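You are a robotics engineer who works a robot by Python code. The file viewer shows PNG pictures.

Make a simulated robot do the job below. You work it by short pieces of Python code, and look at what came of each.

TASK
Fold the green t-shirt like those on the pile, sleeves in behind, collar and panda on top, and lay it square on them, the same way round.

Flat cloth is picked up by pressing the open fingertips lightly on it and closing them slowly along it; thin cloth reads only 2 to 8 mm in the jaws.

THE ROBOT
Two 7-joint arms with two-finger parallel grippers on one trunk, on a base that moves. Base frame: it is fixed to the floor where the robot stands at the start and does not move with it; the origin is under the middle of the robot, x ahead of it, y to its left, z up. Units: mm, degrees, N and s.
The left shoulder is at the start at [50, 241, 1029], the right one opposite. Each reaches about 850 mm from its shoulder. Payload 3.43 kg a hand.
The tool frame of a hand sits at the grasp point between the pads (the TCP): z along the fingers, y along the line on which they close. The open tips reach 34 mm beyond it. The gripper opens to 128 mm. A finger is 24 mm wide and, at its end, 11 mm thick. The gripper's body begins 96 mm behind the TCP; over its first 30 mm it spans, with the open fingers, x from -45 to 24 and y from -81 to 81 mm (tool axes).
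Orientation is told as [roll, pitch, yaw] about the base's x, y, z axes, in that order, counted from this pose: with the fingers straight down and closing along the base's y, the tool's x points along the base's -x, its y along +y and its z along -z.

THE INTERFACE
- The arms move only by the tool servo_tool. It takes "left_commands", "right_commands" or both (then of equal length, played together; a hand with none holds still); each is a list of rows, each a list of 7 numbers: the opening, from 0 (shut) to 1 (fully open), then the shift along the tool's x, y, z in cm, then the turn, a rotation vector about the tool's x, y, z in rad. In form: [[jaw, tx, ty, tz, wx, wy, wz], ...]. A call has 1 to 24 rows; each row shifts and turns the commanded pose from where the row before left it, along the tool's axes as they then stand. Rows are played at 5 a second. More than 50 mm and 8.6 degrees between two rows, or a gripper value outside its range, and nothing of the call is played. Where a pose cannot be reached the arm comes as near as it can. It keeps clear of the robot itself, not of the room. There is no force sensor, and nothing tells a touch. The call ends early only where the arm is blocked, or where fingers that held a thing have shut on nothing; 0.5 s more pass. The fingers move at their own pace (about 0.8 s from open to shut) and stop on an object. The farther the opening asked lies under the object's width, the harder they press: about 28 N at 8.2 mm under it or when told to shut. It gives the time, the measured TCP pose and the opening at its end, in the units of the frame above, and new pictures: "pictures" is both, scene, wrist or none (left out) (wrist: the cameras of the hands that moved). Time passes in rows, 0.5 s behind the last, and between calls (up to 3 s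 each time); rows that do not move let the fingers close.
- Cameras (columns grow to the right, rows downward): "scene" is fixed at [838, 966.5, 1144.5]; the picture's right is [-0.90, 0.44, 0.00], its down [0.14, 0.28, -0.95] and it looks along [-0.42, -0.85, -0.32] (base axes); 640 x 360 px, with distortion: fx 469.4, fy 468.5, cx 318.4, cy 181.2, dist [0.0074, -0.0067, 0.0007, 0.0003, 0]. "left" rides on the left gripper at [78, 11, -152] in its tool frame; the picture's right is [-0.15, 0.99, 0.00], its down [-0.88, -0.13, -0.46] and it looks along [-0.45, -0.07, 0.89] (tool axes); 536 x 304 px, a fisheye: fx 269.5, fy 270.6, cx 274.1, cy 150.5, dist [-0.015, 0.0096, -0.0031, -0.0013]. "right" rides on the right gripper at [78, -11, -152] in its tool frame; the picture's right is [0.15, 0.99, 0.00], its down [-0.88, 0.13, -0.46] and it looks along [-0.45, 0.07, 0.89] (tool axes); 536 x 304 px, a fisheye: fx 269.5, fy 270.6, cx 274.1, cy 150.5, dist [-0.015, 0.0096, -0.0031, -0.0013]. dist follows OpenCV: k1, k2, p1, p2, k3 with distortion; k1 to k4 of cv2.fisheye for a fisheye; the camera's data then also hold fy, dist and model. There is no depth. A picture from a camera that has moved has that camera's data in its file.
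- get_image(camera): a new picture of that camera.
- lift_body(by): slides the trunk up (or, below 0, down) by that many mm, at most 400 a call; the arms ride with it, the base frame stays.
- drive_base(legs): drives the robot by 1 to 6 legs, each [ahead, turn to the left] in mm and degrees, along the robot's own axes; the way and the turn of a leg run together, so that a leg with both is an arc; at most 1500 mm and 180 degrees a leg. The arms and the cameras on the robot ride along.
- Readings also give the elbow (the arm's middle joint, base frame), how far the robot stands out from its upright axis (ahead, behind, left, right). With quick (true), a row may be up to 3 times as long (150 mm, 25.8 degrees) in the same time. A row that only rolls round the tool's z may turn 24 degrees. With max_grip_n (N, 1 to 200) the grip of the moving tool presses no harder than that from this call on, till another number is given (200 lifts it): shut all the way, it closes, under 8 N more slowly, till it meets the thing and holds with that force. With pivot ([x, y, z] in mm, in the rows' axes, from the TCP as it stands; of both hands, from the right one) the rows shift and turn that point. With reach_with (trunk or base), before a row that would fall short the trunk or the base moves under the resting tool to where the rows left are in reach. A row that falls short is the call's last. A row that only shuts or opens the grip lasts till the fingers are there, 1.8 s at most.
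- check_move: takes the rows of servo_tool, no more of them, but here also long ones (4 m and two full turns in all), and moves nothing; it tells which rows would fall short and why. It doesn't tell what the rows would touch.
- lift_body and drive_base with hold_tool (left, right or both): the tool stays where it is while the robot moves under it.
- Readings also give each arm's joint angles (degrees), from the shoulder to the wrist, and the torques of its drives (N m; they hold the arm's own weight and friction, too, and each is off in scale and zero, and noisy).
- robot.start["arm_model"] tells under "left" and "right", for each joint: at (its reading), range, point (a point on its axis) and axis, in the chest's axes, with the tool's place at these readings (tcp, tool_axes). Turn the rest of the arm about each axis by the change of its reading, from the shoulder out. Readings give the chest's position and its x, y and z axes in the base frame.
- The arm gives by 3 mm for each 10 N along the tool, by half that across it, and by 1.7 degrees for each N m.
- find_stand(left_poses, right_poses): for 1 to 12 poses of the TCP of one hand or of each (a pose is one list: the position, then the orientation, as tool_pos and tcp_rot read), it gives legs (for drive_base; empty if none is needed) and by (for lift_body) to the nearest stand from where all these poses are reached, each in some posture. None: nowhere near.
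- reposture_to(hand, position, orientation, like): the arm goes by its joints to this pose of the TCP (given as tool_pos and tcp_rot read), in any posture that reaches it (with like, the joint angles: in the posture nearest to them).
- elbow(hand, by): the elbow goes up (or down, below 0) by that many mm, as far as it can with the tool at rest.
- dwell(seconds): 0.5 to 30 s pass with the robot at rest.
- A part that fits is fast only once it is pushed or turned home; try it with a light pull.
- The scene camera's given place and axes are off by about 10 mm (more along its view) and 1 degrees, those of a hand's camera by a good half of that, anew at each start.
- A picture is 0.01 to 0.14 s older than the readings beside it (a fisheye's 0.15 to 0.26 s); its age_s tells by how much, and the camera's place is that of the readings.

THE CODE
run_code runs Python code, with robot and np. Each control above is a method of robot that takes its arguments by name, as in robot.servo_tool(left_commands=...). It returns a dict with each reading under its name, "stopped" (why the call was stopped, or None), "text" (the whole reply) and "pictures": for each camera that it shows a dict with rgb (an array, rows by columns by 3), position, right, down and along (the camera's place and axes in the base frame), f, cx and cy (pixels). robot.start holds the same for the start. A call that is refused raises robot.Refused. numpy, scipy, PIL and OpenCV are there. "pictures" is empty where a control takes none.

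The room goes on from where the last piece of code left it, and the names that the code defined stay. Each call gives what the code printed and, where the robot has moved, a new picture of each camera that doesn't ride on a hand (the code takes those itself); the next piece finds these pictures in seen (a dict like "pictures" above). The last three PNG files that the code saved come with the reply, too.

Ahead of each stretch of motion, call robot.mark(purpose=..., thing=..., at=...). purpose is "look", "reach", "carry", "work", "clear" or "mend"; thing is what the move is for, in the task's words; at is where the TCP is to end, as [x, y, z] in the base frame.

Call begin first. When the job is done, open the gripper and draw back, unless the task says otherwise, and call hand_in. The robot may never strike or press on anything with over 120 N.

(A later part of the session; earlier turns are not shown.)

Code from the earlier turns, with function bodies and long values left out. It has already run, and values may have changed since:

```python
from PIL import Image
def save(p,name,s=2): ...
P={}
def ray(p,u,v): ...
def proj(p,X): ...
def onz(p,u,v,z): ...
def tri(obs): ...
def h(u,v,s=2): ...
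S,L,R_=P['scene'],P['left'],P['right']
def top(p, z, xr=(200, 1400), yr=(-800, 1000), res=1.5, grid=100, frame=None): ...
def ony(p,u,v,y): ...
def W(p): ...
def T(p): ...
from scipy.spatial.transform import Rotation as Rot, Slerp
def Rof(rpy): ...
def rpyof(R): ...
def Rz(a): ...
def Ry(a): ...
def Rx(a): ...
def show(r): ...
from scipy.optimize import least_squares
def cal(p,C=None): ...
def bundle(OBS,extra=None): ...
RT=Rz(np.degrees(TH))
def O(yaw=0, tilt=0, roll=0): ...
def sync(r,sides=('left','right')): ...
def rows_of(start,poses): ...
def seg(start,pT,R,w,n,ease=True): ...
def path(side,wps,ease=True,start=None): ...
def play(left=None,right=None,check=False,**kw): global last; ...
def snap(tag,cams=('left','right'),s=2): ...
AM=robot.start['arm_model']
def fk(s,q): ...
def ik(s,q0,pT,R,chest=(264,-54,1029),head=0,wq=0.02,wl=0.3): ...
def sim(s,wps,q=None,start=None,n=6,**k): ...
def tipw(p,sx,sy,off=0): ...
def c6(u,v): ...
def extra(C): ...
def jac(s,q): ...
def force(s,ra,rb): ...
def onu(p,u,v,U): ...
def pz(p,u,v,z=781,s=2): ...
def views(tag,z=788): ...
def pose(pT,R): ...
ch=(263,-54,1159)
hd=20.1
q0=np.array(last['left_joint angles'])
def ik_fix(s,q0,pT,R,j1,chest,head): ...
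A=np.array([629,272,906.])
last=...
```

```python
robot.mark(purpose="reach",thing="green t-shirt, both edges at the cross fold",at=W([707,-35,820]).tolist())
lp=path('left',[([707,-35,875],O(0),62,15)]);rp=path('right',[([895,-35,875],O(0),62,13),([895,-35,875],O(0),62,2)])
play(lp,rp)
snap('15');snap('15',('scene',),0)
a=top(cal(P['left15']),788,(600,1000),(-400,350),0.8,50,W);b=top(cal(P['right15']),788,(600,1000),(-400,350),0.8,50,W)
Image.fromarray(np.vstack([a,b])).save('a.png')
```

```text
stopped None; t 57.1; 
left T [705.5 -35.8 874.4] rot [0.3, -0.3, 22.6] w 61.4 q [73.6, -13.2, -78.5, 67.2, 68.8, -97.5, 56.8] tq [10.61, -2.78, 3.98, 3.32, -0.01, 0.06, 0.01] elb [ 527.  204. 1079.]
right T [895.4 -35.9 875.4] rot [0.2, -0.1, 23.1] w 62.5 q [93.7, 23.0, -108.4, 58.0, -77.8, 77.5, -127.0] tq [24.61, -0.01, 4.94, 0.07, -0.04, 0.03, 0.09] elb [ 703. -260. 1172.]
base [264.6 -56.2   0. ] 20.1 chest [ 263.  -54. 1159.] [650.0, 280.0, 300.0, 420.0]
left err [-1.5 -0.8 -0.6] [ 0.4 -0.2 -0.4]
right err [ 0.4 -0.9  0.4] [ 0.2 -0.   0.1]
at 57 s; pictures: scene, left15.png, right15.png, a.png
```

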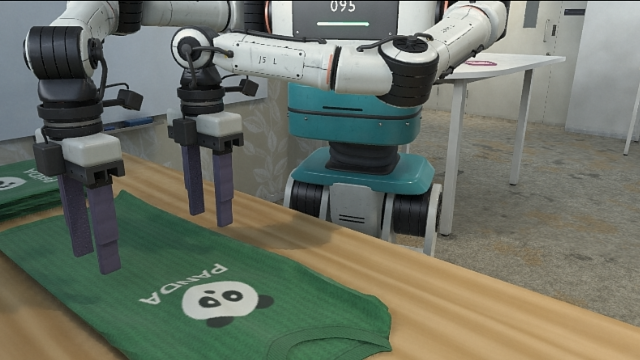

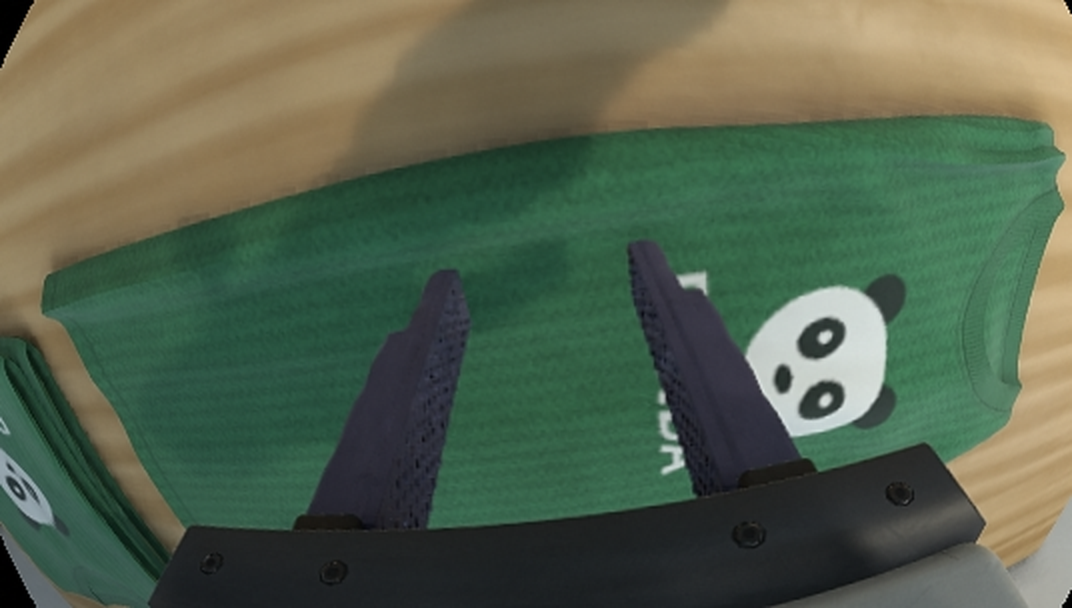

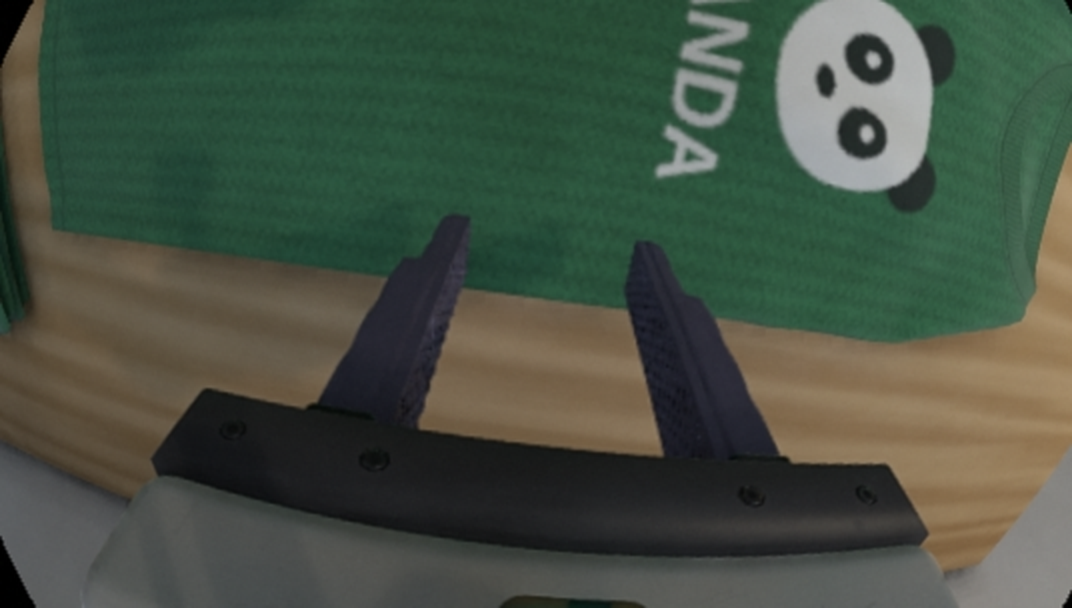

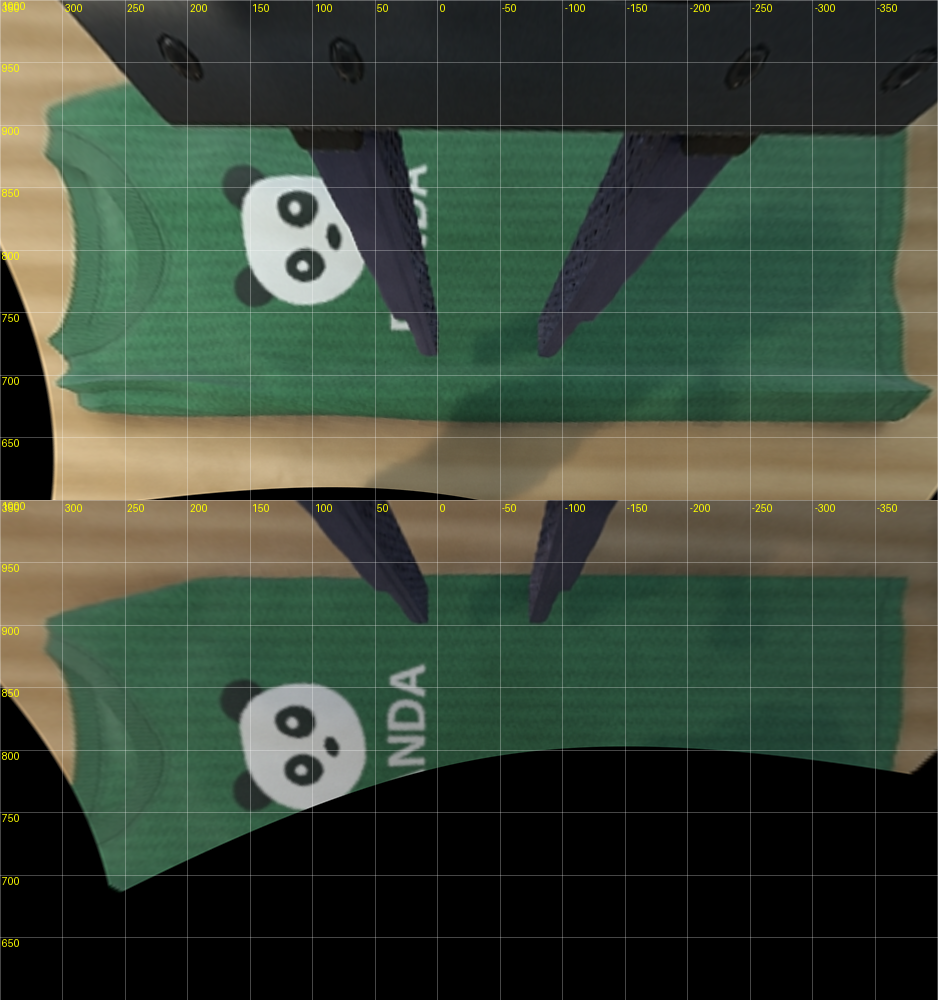

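```python
lp=path('left',[([708.5,-33,828],None,62,4),([708.5,-33,816],None,62,4)]);rp=path('right',[([895,-32.5,828],None,62,4),([895,-32.5,816],None,62,4)])
ra=last;rb=play(lp,rp);print([force(s,ra,rb) for s in('left','right')])
snap('16')
```

```text
stopped None; t 59.2; 
left T [707.  -33.7 818.5] rot [0.2, -0.5, 22.6] w 61.4 q [69.3, -13.1, -83.0, 63.8, 66.3, -91.2, 54.8] tq [9.15, -3.74, 2.8, 2.54, 0.05, 0.3, 0.01] elb [ 520.  202. 1055.]
right T [894.8 -32.8 819. ] rot [0.2, -0.1, 23.1] w 61.4 q [87.7, 20.8, -109.1, 54.0, -79.7, 72.6, -128.1] tq [20.19, -1.18, 3.31, 0.6, 0.0, -0.02, 0.07] elb [ 703. -248. 1140.]
base [264.6 -56.2   0. ] 20.1 chest [ 262.  -54. 1158.] [650.0, 280.0, 300.0, 400.0]
left err [-1.5 -0.7  2.5] [ 0.4 -0.4 -0.4]
right err [-0.2 -0.3  3. ] [ 0.2 -0.   0.1]
[array([-0.1,  1.2,  5.1]), array([-0.1, -0.7,  8. ])]
at 59 s; pictures: scene, left16.png, right16.png
```

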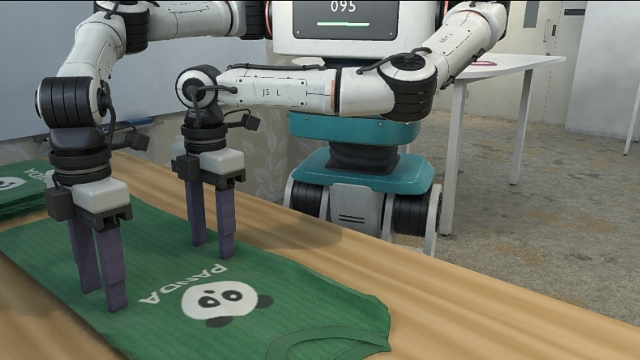

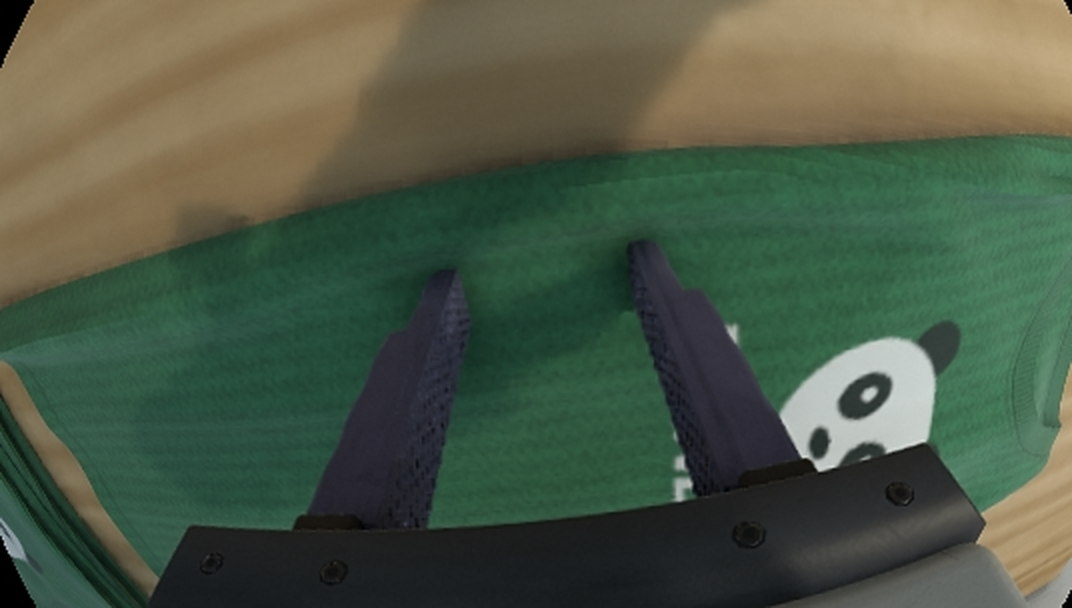

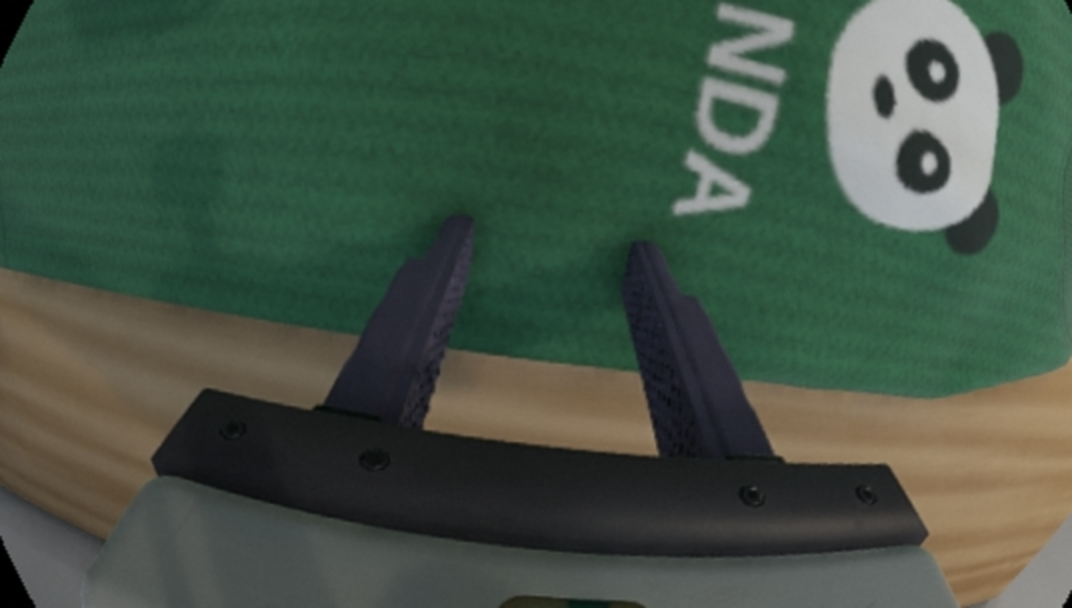

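```python
robot.mark(purpose="work",thing="green t-shirt: pinch the cross fold",at=W([707,-33,818]).tolist())
play(path('left',[([708.5,-33,815.5],None,0,11)],ease=False),path('right',[([895,-32.5,816],None,0,11)],ease=False))
snap('17');snap('17',('scene',))
```

```text
stopped None; t 68.6; 
left T [707.4 -33.8 818.9] rot [-0.2, -0.4, 22.6] w 7.6 q [69.2, -12.9, -82.7, 63.9, 66.4, -91.1, 54.7] tq [8.95, -3.1, 2.56, 2.39, 0.15, -0.24, 0.01] elb [ 520.  203. 1055.]
right T [895.  -32.5 819.1] rot [0.1, -0.4, 22.8] w 8.8 q [87.8, 20.8, -109.1, 54.2, -79.9, 72.4, -127.5] tq [19.84, -0.17, 3.27, 0.05, -0.07, 0.14, 0.06] elb [ 703. -248. 1140.]
base [264.6 -56.2   0. ] 20.1 chest [ 262.  -54. 1158.] [650.0, 280.0, 300.0, 400.0]
left err [-1.1 -0.8  3.4] [-0.  -0.4 -0.4]
right err [-0.   0.   3.1] [ 0.2 -0.3 -0.2]
at 69 s; pictures: scene, left17.png, right17.png, scene17.png
```

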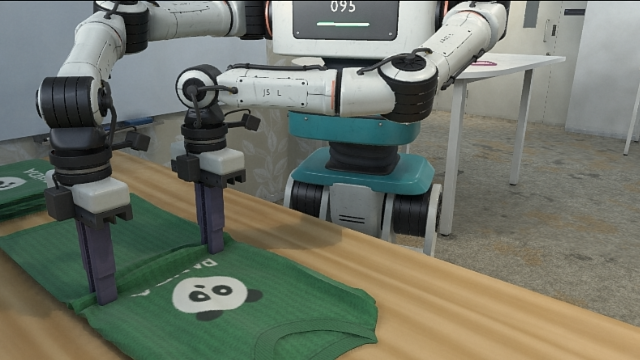

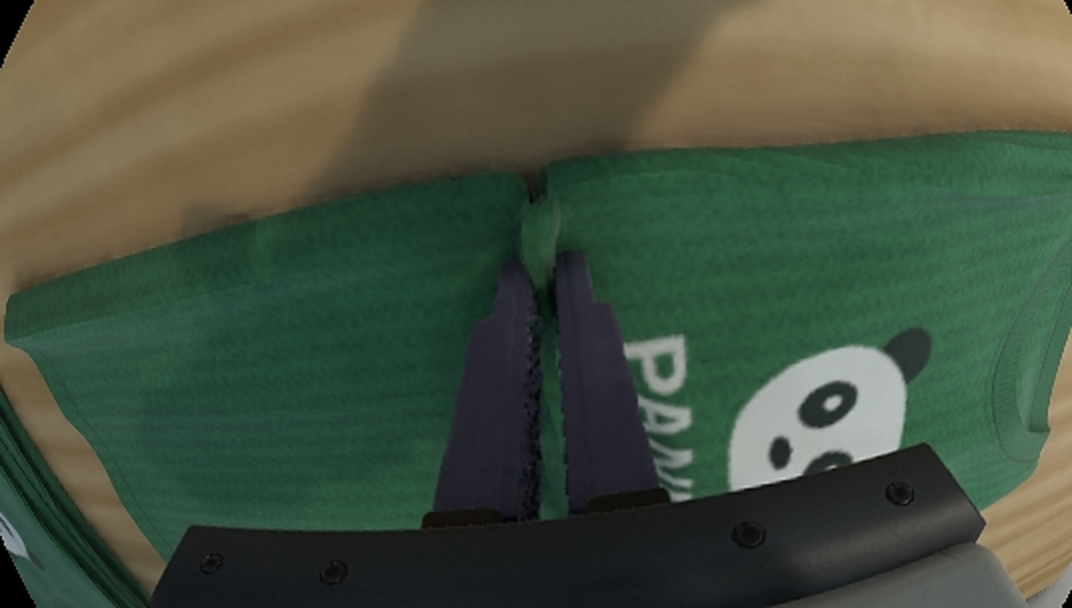

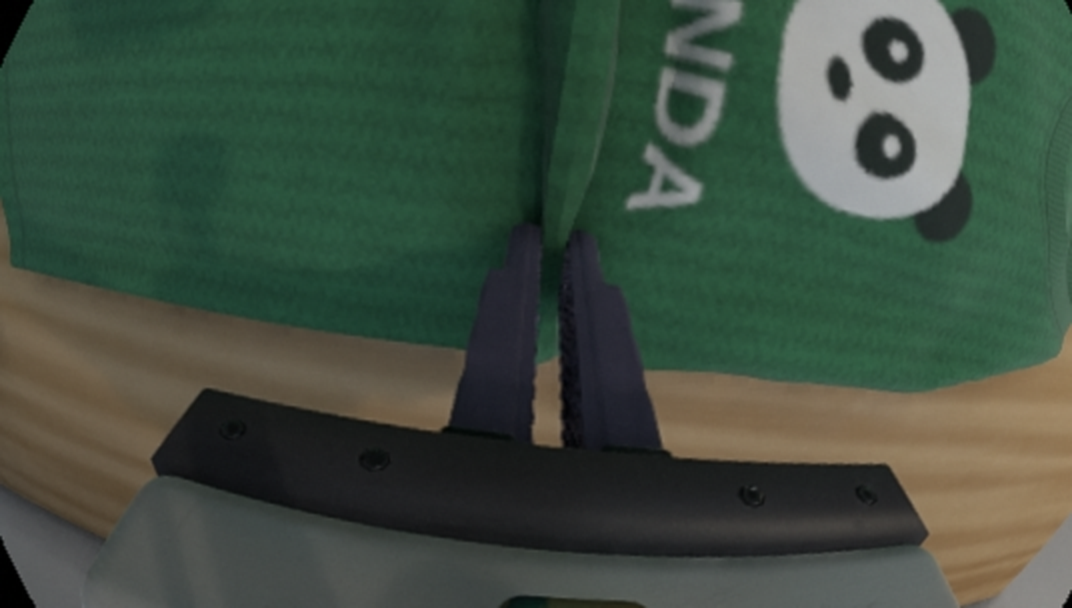

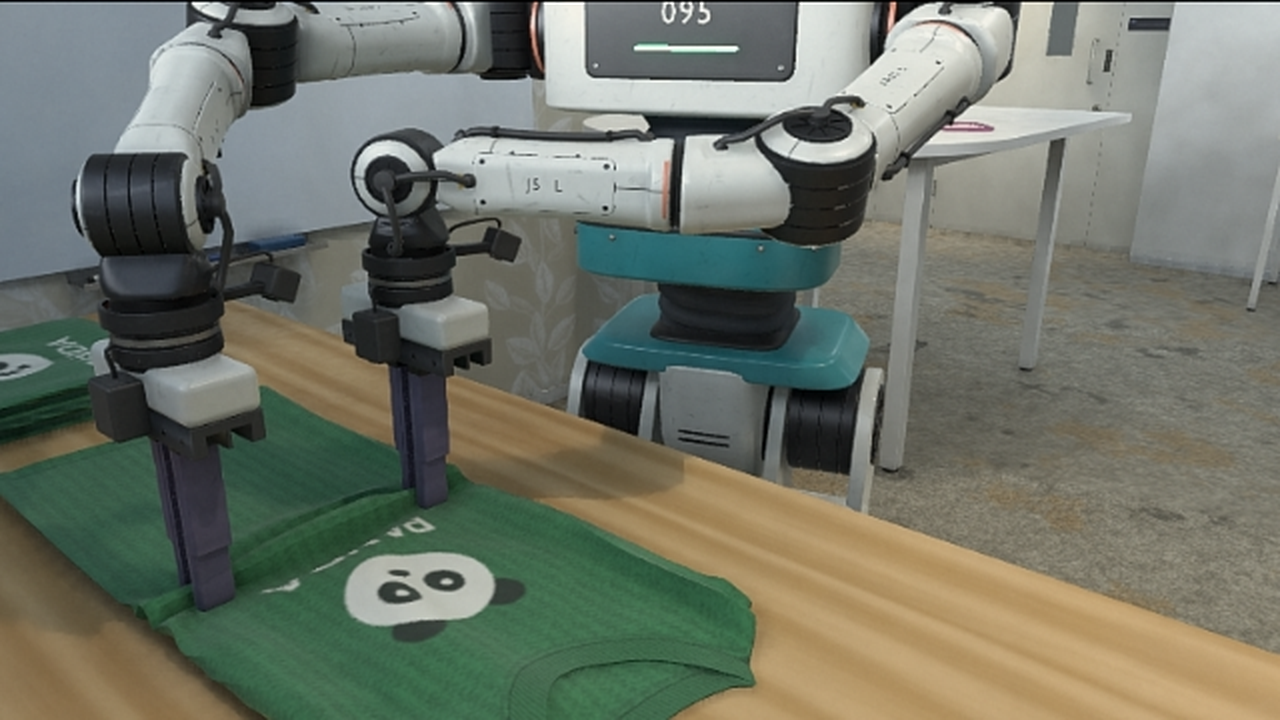

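```python
robot.mark(purpose="work",thing="green t-shirt: lift the cross fold so the hem half hangs behind",at=W([668,-15,1170]).tolist())
lp=path('left',[([705,-25,950],None,0,7),([668,-15,1170],None,0,12)],ease=False);rp=path('right',[([894,-24.5,950],None,0,7),([857,-14.5,1170],None,0,12)],ease=False)
r=play(lp,rp,check=True)
if 'every row is in reach' in r['text']:
    play(lp,rp);snap('18');snap('18',('scene',))
```

```text
every row is in reach
stopped None; t 72.9; 
left T [ 665.8  -16.8 1169.7] rot [-0.1, -0.2, 22.6] w 7.4 q [120.5, -9.2, -81.6, 62.1, 115.9, -105.8, 56.7] tq [9.94, 4.66, 3.66, -3.14, 0.09, -0.19, 0.02] elb [ 495.  214. 1315.]
right T [ 857.   -15.8 1169.6] rot [0.0, -0.2, 22.9] w 8.5 q [119.5, 14.1, -101.0, 44.2, -67.4, 107.8, -128.9] tq [23.13, -0.03, 3.7, -0.58, -0.1, -0.05, 0.11] elb [ 664. -224. 1306.]
base [264.6 -56.2   0. ] 20.1 chest [ 263.  -54. 1159.] [620.0, 280.0, 300.0, 360.0]
left err [-2.2 -1.8 -0.3] [-0.  -0.2 -0.4]
right err [-0.  -1.3 -0.4] [ 0.1 -0.2 -0.1]
at 73 s; pictures: scene, left18.png, right18.png, scene18.png
```

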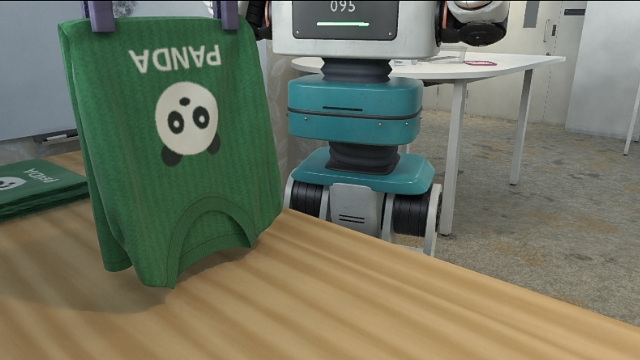

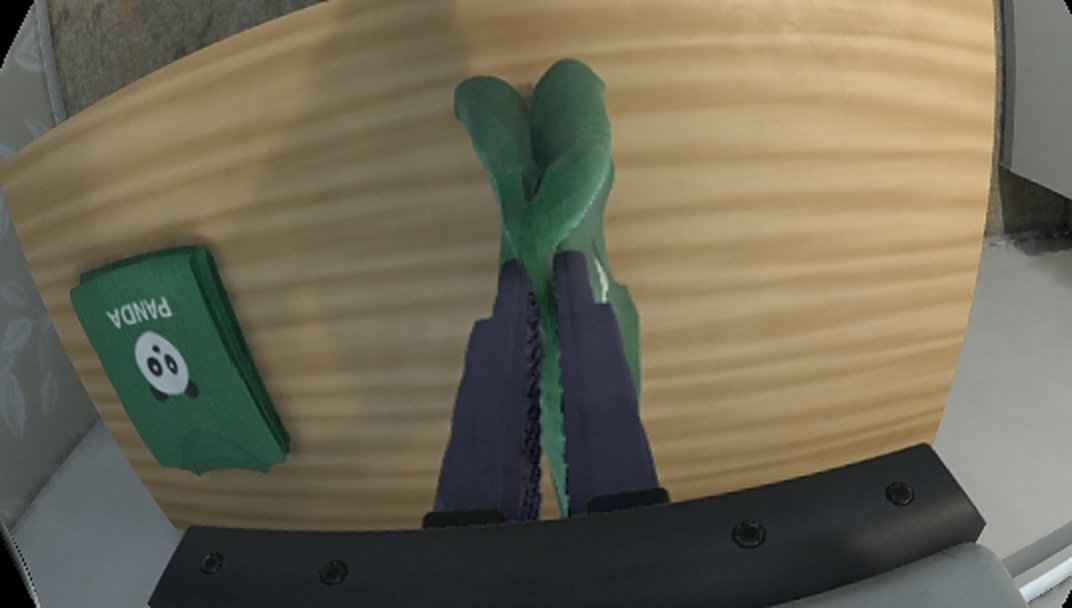

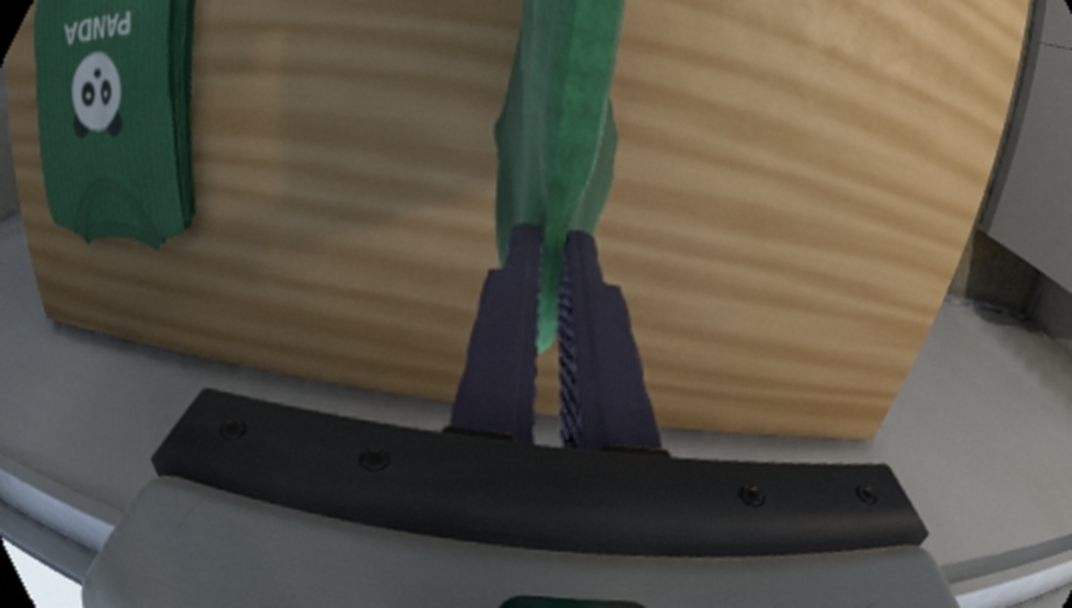

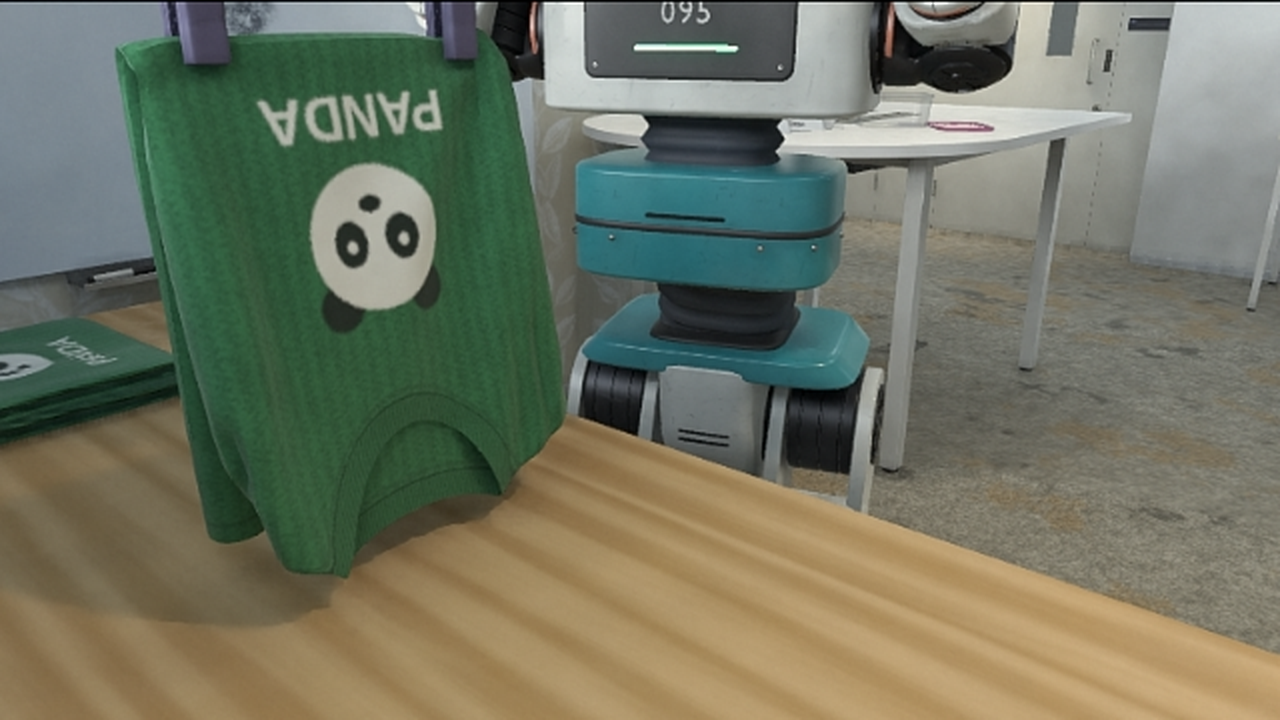

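```python
def sym(a,b,c,hd):
    def f(x):
        A=W(np.array([c[0],c[1],0])+Rz(hd)@np.array([x[0],x[1],x[2]]));B=W(np.array([c[0],c[1],0])+Rz(hd)@np.array([x[0],-x[1],x[2]]))
        return np.r_[proj(cal(S),A)[0]-h(*a),proj(cal(S),B)[0]-h(*b)]
    s=least_squares(f,[50,150,750]);return s.x.round(),s.fun.round(1)
print('fender front',sym((838,388),(586,358),(264,-55),20))
print('knee top',sym((876,369),(580,352),(264,-55),20))
print('knee front',sym((860,470),(570,412),(264,-55),20))
print('waist',sym((815,290),(582,270),(264,-55),20))
def onv(p,u,v,V):
    o,d=ray(cal(p),u,v);o=T(o);d=T(d);return (o+d*(V-o[1])/d[1]).round()
print('knee hub at heading 0 if y=150/180/210',[onv(S,*h(879,445),-54+y)-[264,-54,0] for y in (150,180,210)])
print('white table legs',pz(S,641,395,0),pz(S,1027,368,0),pz(S,888,470,0),'wall foot',pz(S,560,400,0),pz(S,730,330,0))
print('white table rim',pz(S,583,125,780),pz(S,900,150,780),pz(S,1130,116,780))
L18,R18=P['left18'],P['right18']
Image.fromarray(np.hstack([top(cal(L18),812,(650,1100),(-780,-380),0.7,50,W),top(cal(R18),812,(650,1100),(-780,-380),0.7,50,W)])).save('a.png')
for n,(u,v) in dict(neckF=(346,577),neckN=(502,494),farsh=(290,570),nearsh=(566,410),topF=(118,48),topN=(497,45)).items(): print(n,onv(S,*h(u,v),10))
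print('hem far',onv(S,*h(212,540),-45))
```

```text
fender front (array([ 38., 150., 782.]), array([-0.,  0.,  0., -0.]))
knee top (array([-25., 184., 778.]), array([-0.5,  3.9,  0.5, -4.4]))
knee front (array([ 25., 181., 691.]), array([ 0.5, -3.8, -0.6,  4.2]))
waist (array([ 98., 127., 907.]), array([-0. ,  0.1,  0. , -0.1]))
knee hub at heading 0 if y=150/180/210 [array([-143.,  150.,  669.]), array([-76., 180., 701.]), array([ -9., 210., 733.])]
white table legs [-1156. -1339.     0.] [-2276.  -430.     0.] [-1151.  -438.     0.] wall foot [ -947. -1517.     0.] [-1968. -1531.     0.]
white table rim [-1979. -2352.   780.] [-1975.  -863.   780.] [-4084.  -639.   780.]
neckF [815.  10. 780.]
neckN [664.  10. 786.]
farsh [856.  10. 805.]
nearsh [585.  10. 838.]
topF [ 910.   10. 1142.]
topN [ 646.   10. 1143.]
hem far [881. -45. 819.]
at 73 s; pictures: a.png
```

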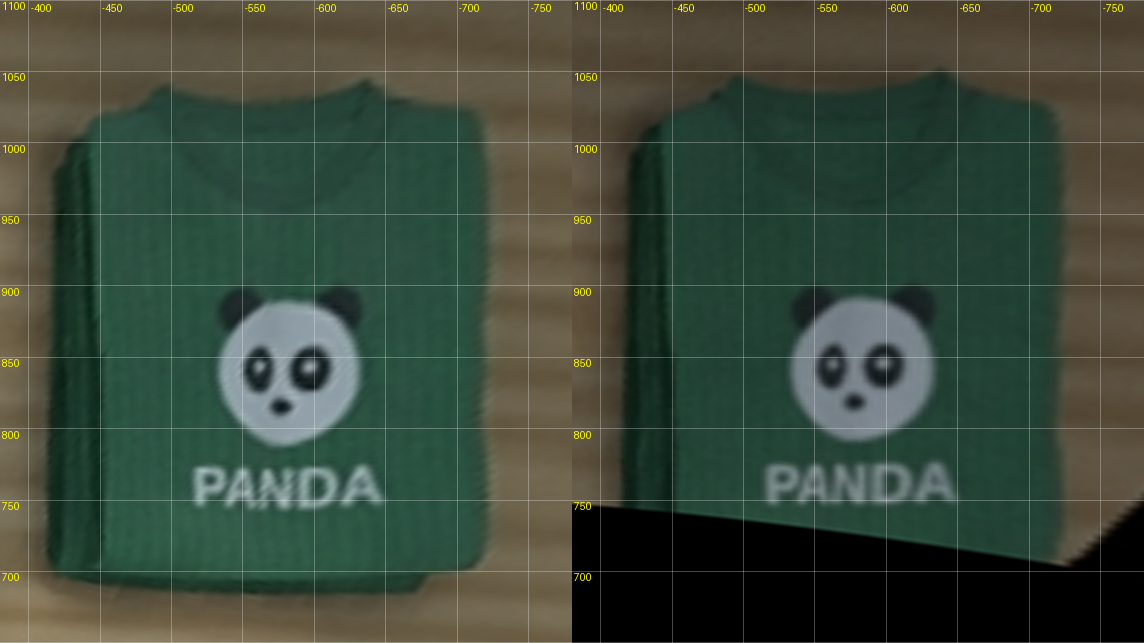

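```python
D=189.
def pair(c,psi,tau,w=0,d=None):
    d=d or D;R=Rz(psi)@O(-90,tau);o=Rz(psi)@np.array([0,d/2,0])
    return [W(np.array(c)+o),R,w],[W(np.array(c)-o),R,w]
from scipy.interpolate import PchipInterpolator
def ppath(keys,n,ease=True):
    # keys: rows of t,u,v,z,psi,tau
    K=np.array(keys,float);f=PchipInterpolator(K[:,0],K[:,1:]) if len(K)>2 else (lambda t:K[0,1:]+(K[1,1:]-K[0,1:])*t)
    l=[];r=[]
    for i in range(1,n+1):
        t=i/n
        if ease: t=0.5*t+0.5*(0.5-0.5*np.cos(np.pi*t))
        k=f(t);a,b=pair(k[:3],k[3],k[4]);l.append(a);r.append(b)
    return l,r
robot.mark(purpose="carry",thing="folded green t-shirt, to the pile",at=W([696,-487,860]).tolist())
lp,rp=ppath([[0,762.5,-14.8,1170,90,0],[0.2,752,-5,1205,82,3],[1,725,112,1225,20,30]],16)
r=play(lp,rp,check=True)
if 'every row is in reach' in r['text']:
    play(lp,rp);snap('19');snap('19',('scene',))
```

```text
every row is in reach
stopped None; t 77.6; 
left T [ 692.1  199.1 1224.9] rot [30.0, 0.2, -47.0] w 7.0 q [133.9, 25.9, -95.0, 93.5, 102.5, -90.4, -23.0] tq [10.01, -0.15, 3.86, -4.78, -0.57, 0.16, -0.01] elb [ 383.  372. 1357.]
right T [ 757.3   22.2 1224.4] rot [29.9, 0.0, -47.2] w 8.1 q [140.9, 26.1, -104.3, 94.2, -71.6, 84.3, -24.9] tq [14.86, -1.0, 4.75, -3.63, -0.47, -0.23, 0.05] elb [ 608. -311. 1378.]
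base [264.6 -56.2   0. ] 20.1 chest [ 263.  -54. 1158.] [520.0, 280.0, 420.0, 430.0]
left err [-0.6 -1.7 -0.1] [ 0.1  0.1 -0. ]
right err [-0.1 -1.  -0.6] [-0.1  0.1 -0.2]
at 78 s; pictures: scene, left19.png, right19.png, scene19.png
```

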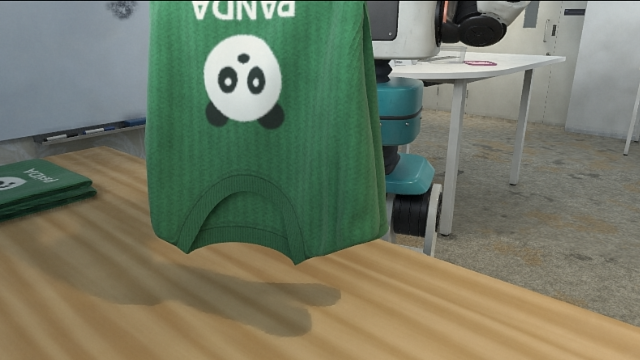

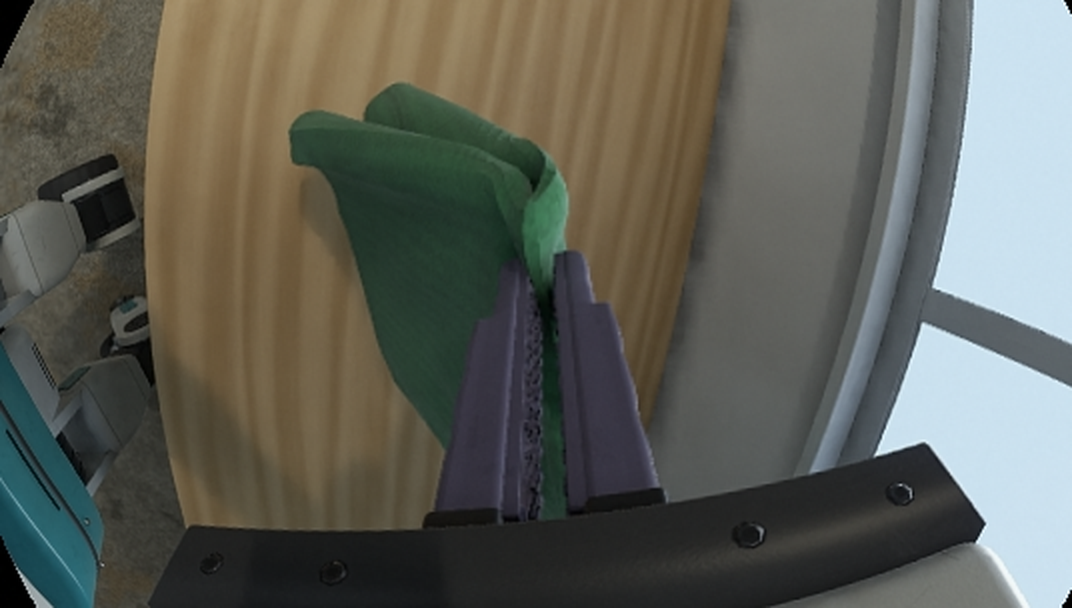

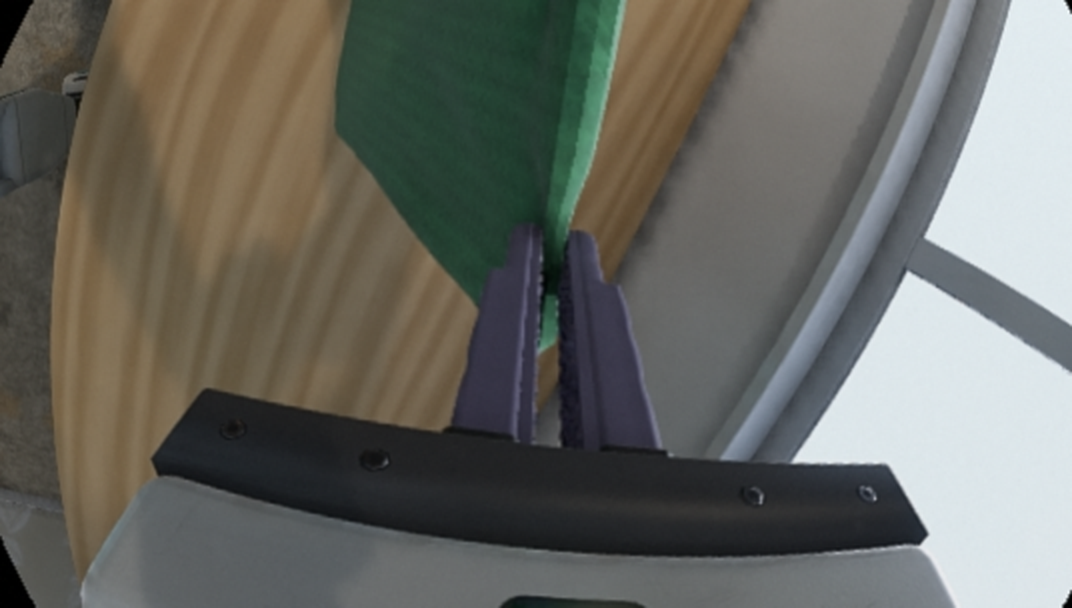

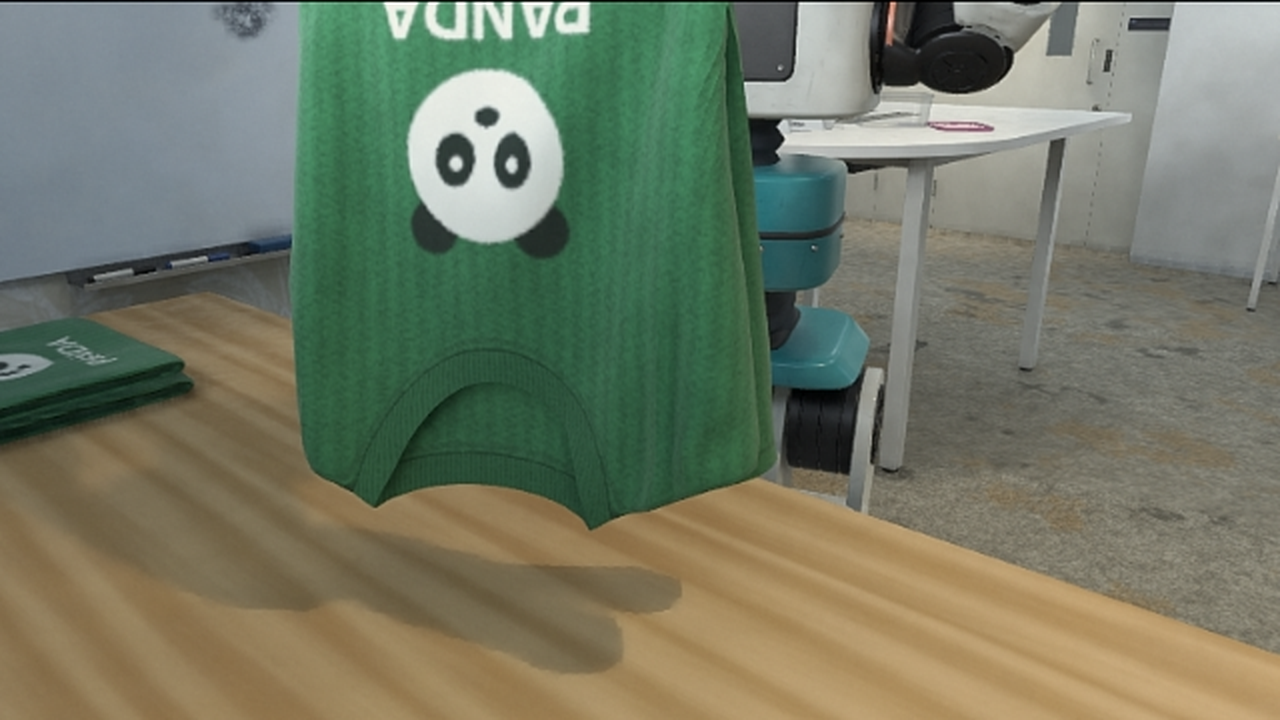

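```python
def frame_of(c,psi):
    return lambda pts: W(np.array(c)+ (Rz(psi)@np.array(pts).T).T)
c19=np.array([725,111,0.])
def loc(X): return (Rz(-20)@(T(X)-c19)).round()
L19,R19=P['left19'],P['right19']
def onplane(p,u,v,x):
    o,d=ray(cal(p),u,v);o=Rz(-20)@(T(o)-c19);d=Rz(-20)@T(d);return (o+d*(x-o[0])/d[0]).round()
for n,(u,v) in dict(neckR=(375,507),neckL=(591,530),shR=(305,462),shL=(762,472),midR=(291,270),topR=(300,4),topL=(728,6),nose=(487,117)).items(): print(n,onplane(S,*h(u,v),40),onplane(S,*h(u,v),20))
print('shL',loc(tri([(cal(S),*h(760,470)),(cal(L19),*h(400,83))])[0]))
print('hemL',loc(onz(cal(L19),*h(300,115),875)),loc(onz(cal(L19),*h(292,160),875)),'hemR',loc(onz(cal(R19),*h(338,130),875)),loc(onz(cal(L19),*h(392,380),875)))
```

```text
neckR [  40. -102.  835.] [  20. -117.  823.]
neckL [ 40.  62. 848.] [ 20.  54. 836.]
shR [  40. -158.  861.] [  20. -175.  850.]
shL [ 40. 171. 907.] [ 20. 167. 898.]
midR [  40. -150. 1002.] [  20. -167.  996.]
topR [  40. -119. 1166.] [  20. -135. 1167.]
topL [  40.  142. 1163.] [  20.  137. 1164.]
nose [  40.    2. 1105.] [  20.   -9. 1103.]
shL [ 55. 173. 916.]
hemL [-28. 169. 875.] [-44. 133. 875.] hemR [ -15. -110.  875.] [ -16. -105.  875.]
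at 78 s; pictures: none, as the robot has not moved
```

```python
def avg(c,n=4):
    ps=[robot.get_image(camera=c)['pictures'][c] for _ in range(n)]
    p=dict(ps[-1]);p['rgb']=np.mean([q['rgb'] for q in ps],0).astype(np.uint8);p['cam']=c;return p
def zoom(p,box,s,g=1.0,name='a.png'):
    Image.fromarray(p['rgb']).crop(box).resize(((box[2]-box[0])*s,(box[3]-box[1])*s),Image.BICUBIC).point(lambda x:min(255,int(x*g))).save(name)
zoom(avg('left'),(130,30,310,230),6,1.7,'a.png')
zoom(P['left18'],(210,20,330,170),7,1.6,'b.png')
zoom(P['scene18'],(40,0,300,300),4,1.5,'c.png')
```

```text
at 79 s; pictures: a.png, b.png, c.png
```

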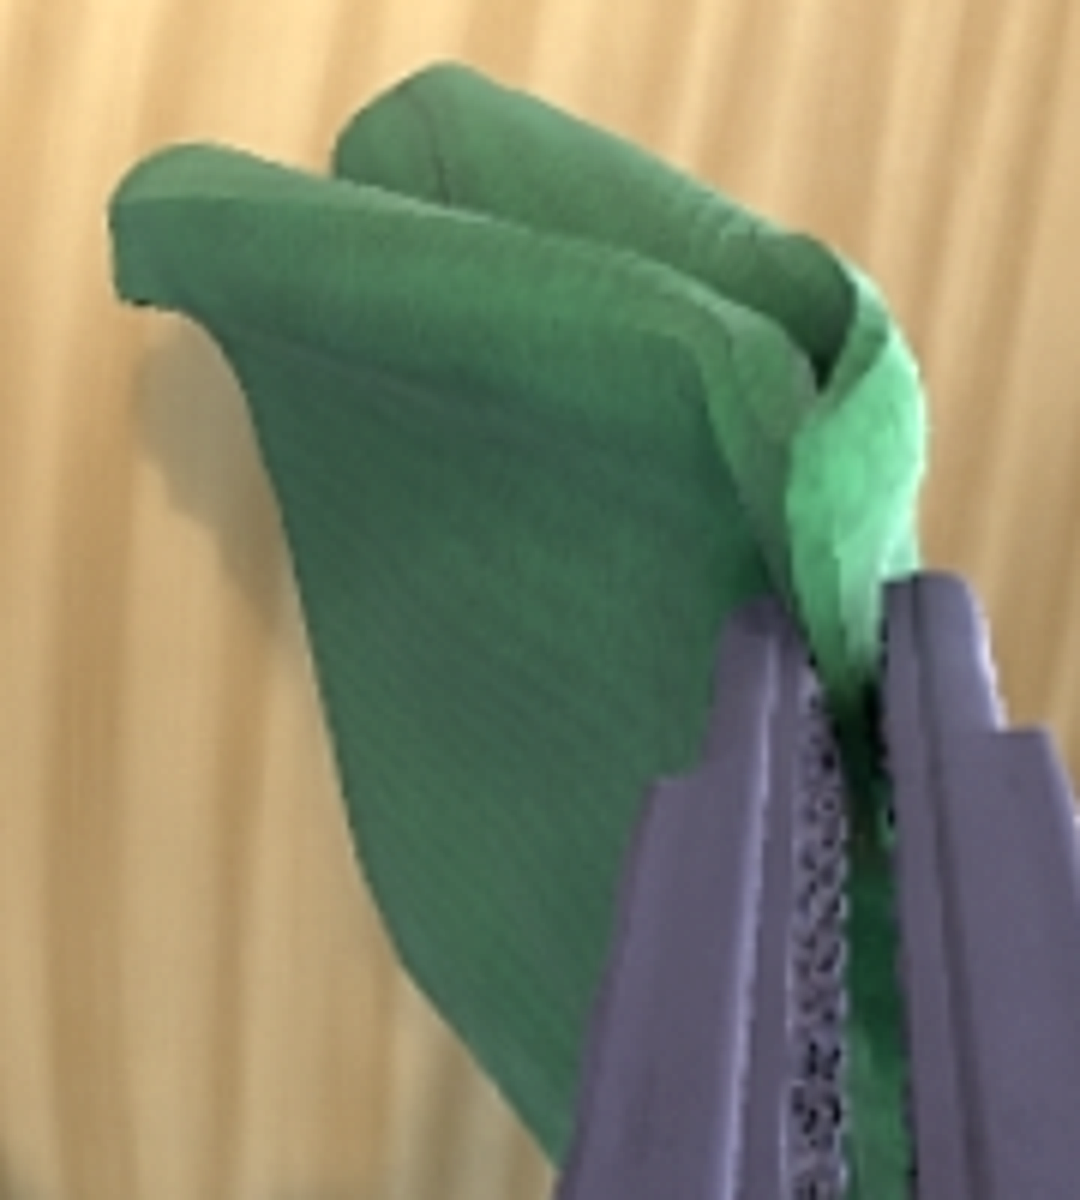

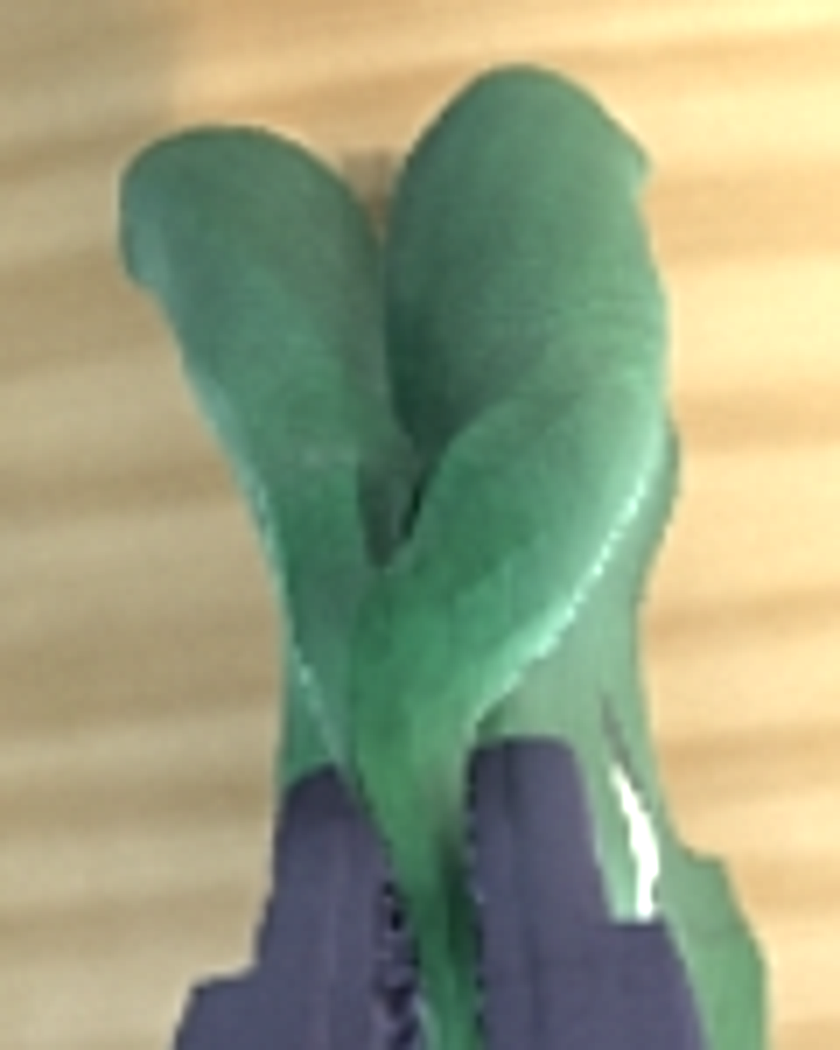

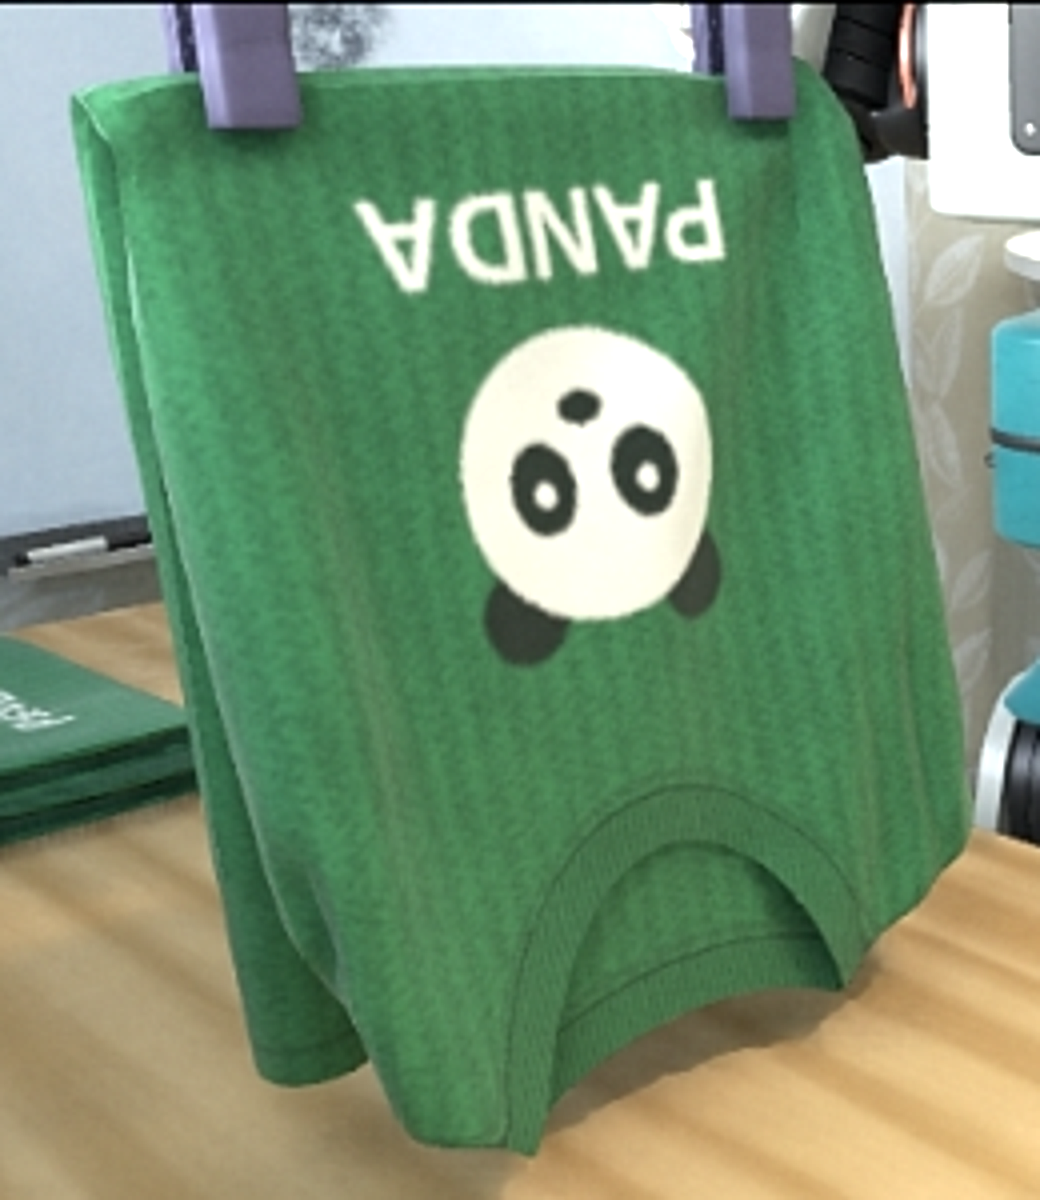

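```python
def pair(c,psi,tau,al=0,w=0,d=None):
    d=d or D;M=Rz(psi)@Rx(al);R=RT@M@RT.T@O(-90,tau);o=M@np.array([0,d/2,0])
    return [W(np.array(c)+o),R,w],[W(np.array(c)-o),R,w]
def ppath(keys,n,ease=True):
    K=np.array(keys,float);f=PchipInterpolator(K[:,0],K[:,1:]) if len(K)>2 else (lambda t:K[0,1:]+(K[1,1:]-K[0,1:])*t)
    l=[];r=[]
    for i in range(1,n+1):
        t=i/n
        if ease: t=0.5*t+0.5*(0.5-0.5*np.cos(np.pi*t))
        k=f(t);a,b=pair(k[:3],k[3],k[4],k[5]);l.append(a);r.append(b)
    return l,r
robot.mark(purpose="mend",thing="green t-shirt: swing the left side strip back in",at=W([705,165,1265]).tolist())
lp,rp=ppath([[0,725,112,1225,20,30,0],[1,740,70,1235,20,30,22]],8)
r=play(lp,rp,check=True)
if 'every row is in reach' in r['text']:
    play(lp,rp);snap('20');snap('20',('scene',))
```

```text
every row is in reach
stopped None; t 80.8; 
left T [ 708.5  150.  1269.9] rot [30.2, 22.0, -47.0] w 7.0 q [140.3, 1.9, -100.4, 71.1, 102.9, -104.3, -35.3] tq [9.72, 5.48, 2.43, -5.23, -0.66, -0.05, -0.02] elb [ 419.  250. 1395.]
right T [ 769.3  -13.4 1199.6] rot [30.2, 22.0, -47.2] w 7.9 q [135.0, 47.3, -101.8, 106.9, -72.0, 69.6, -22.2] tq [13.99, -4.94, 5.66, -2.79, -0.24, -0.51, 0.08] elb [ 618. -409. 1315.]
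base [264.6 -56.2   0. ] 20.1 chest [ 263.  -54. 1159.] [520.0, 280.0, 300.0, 520.0]
left err [-1.5 -2.4 -0.5] [ 0.1 -0.1 -0.1]
right err [-0.6 -1.   0. ] [ 0.1 -0.1 -0.3]
at 81 s; pictures: scene, left20.png, right20.png, scene20.png
```

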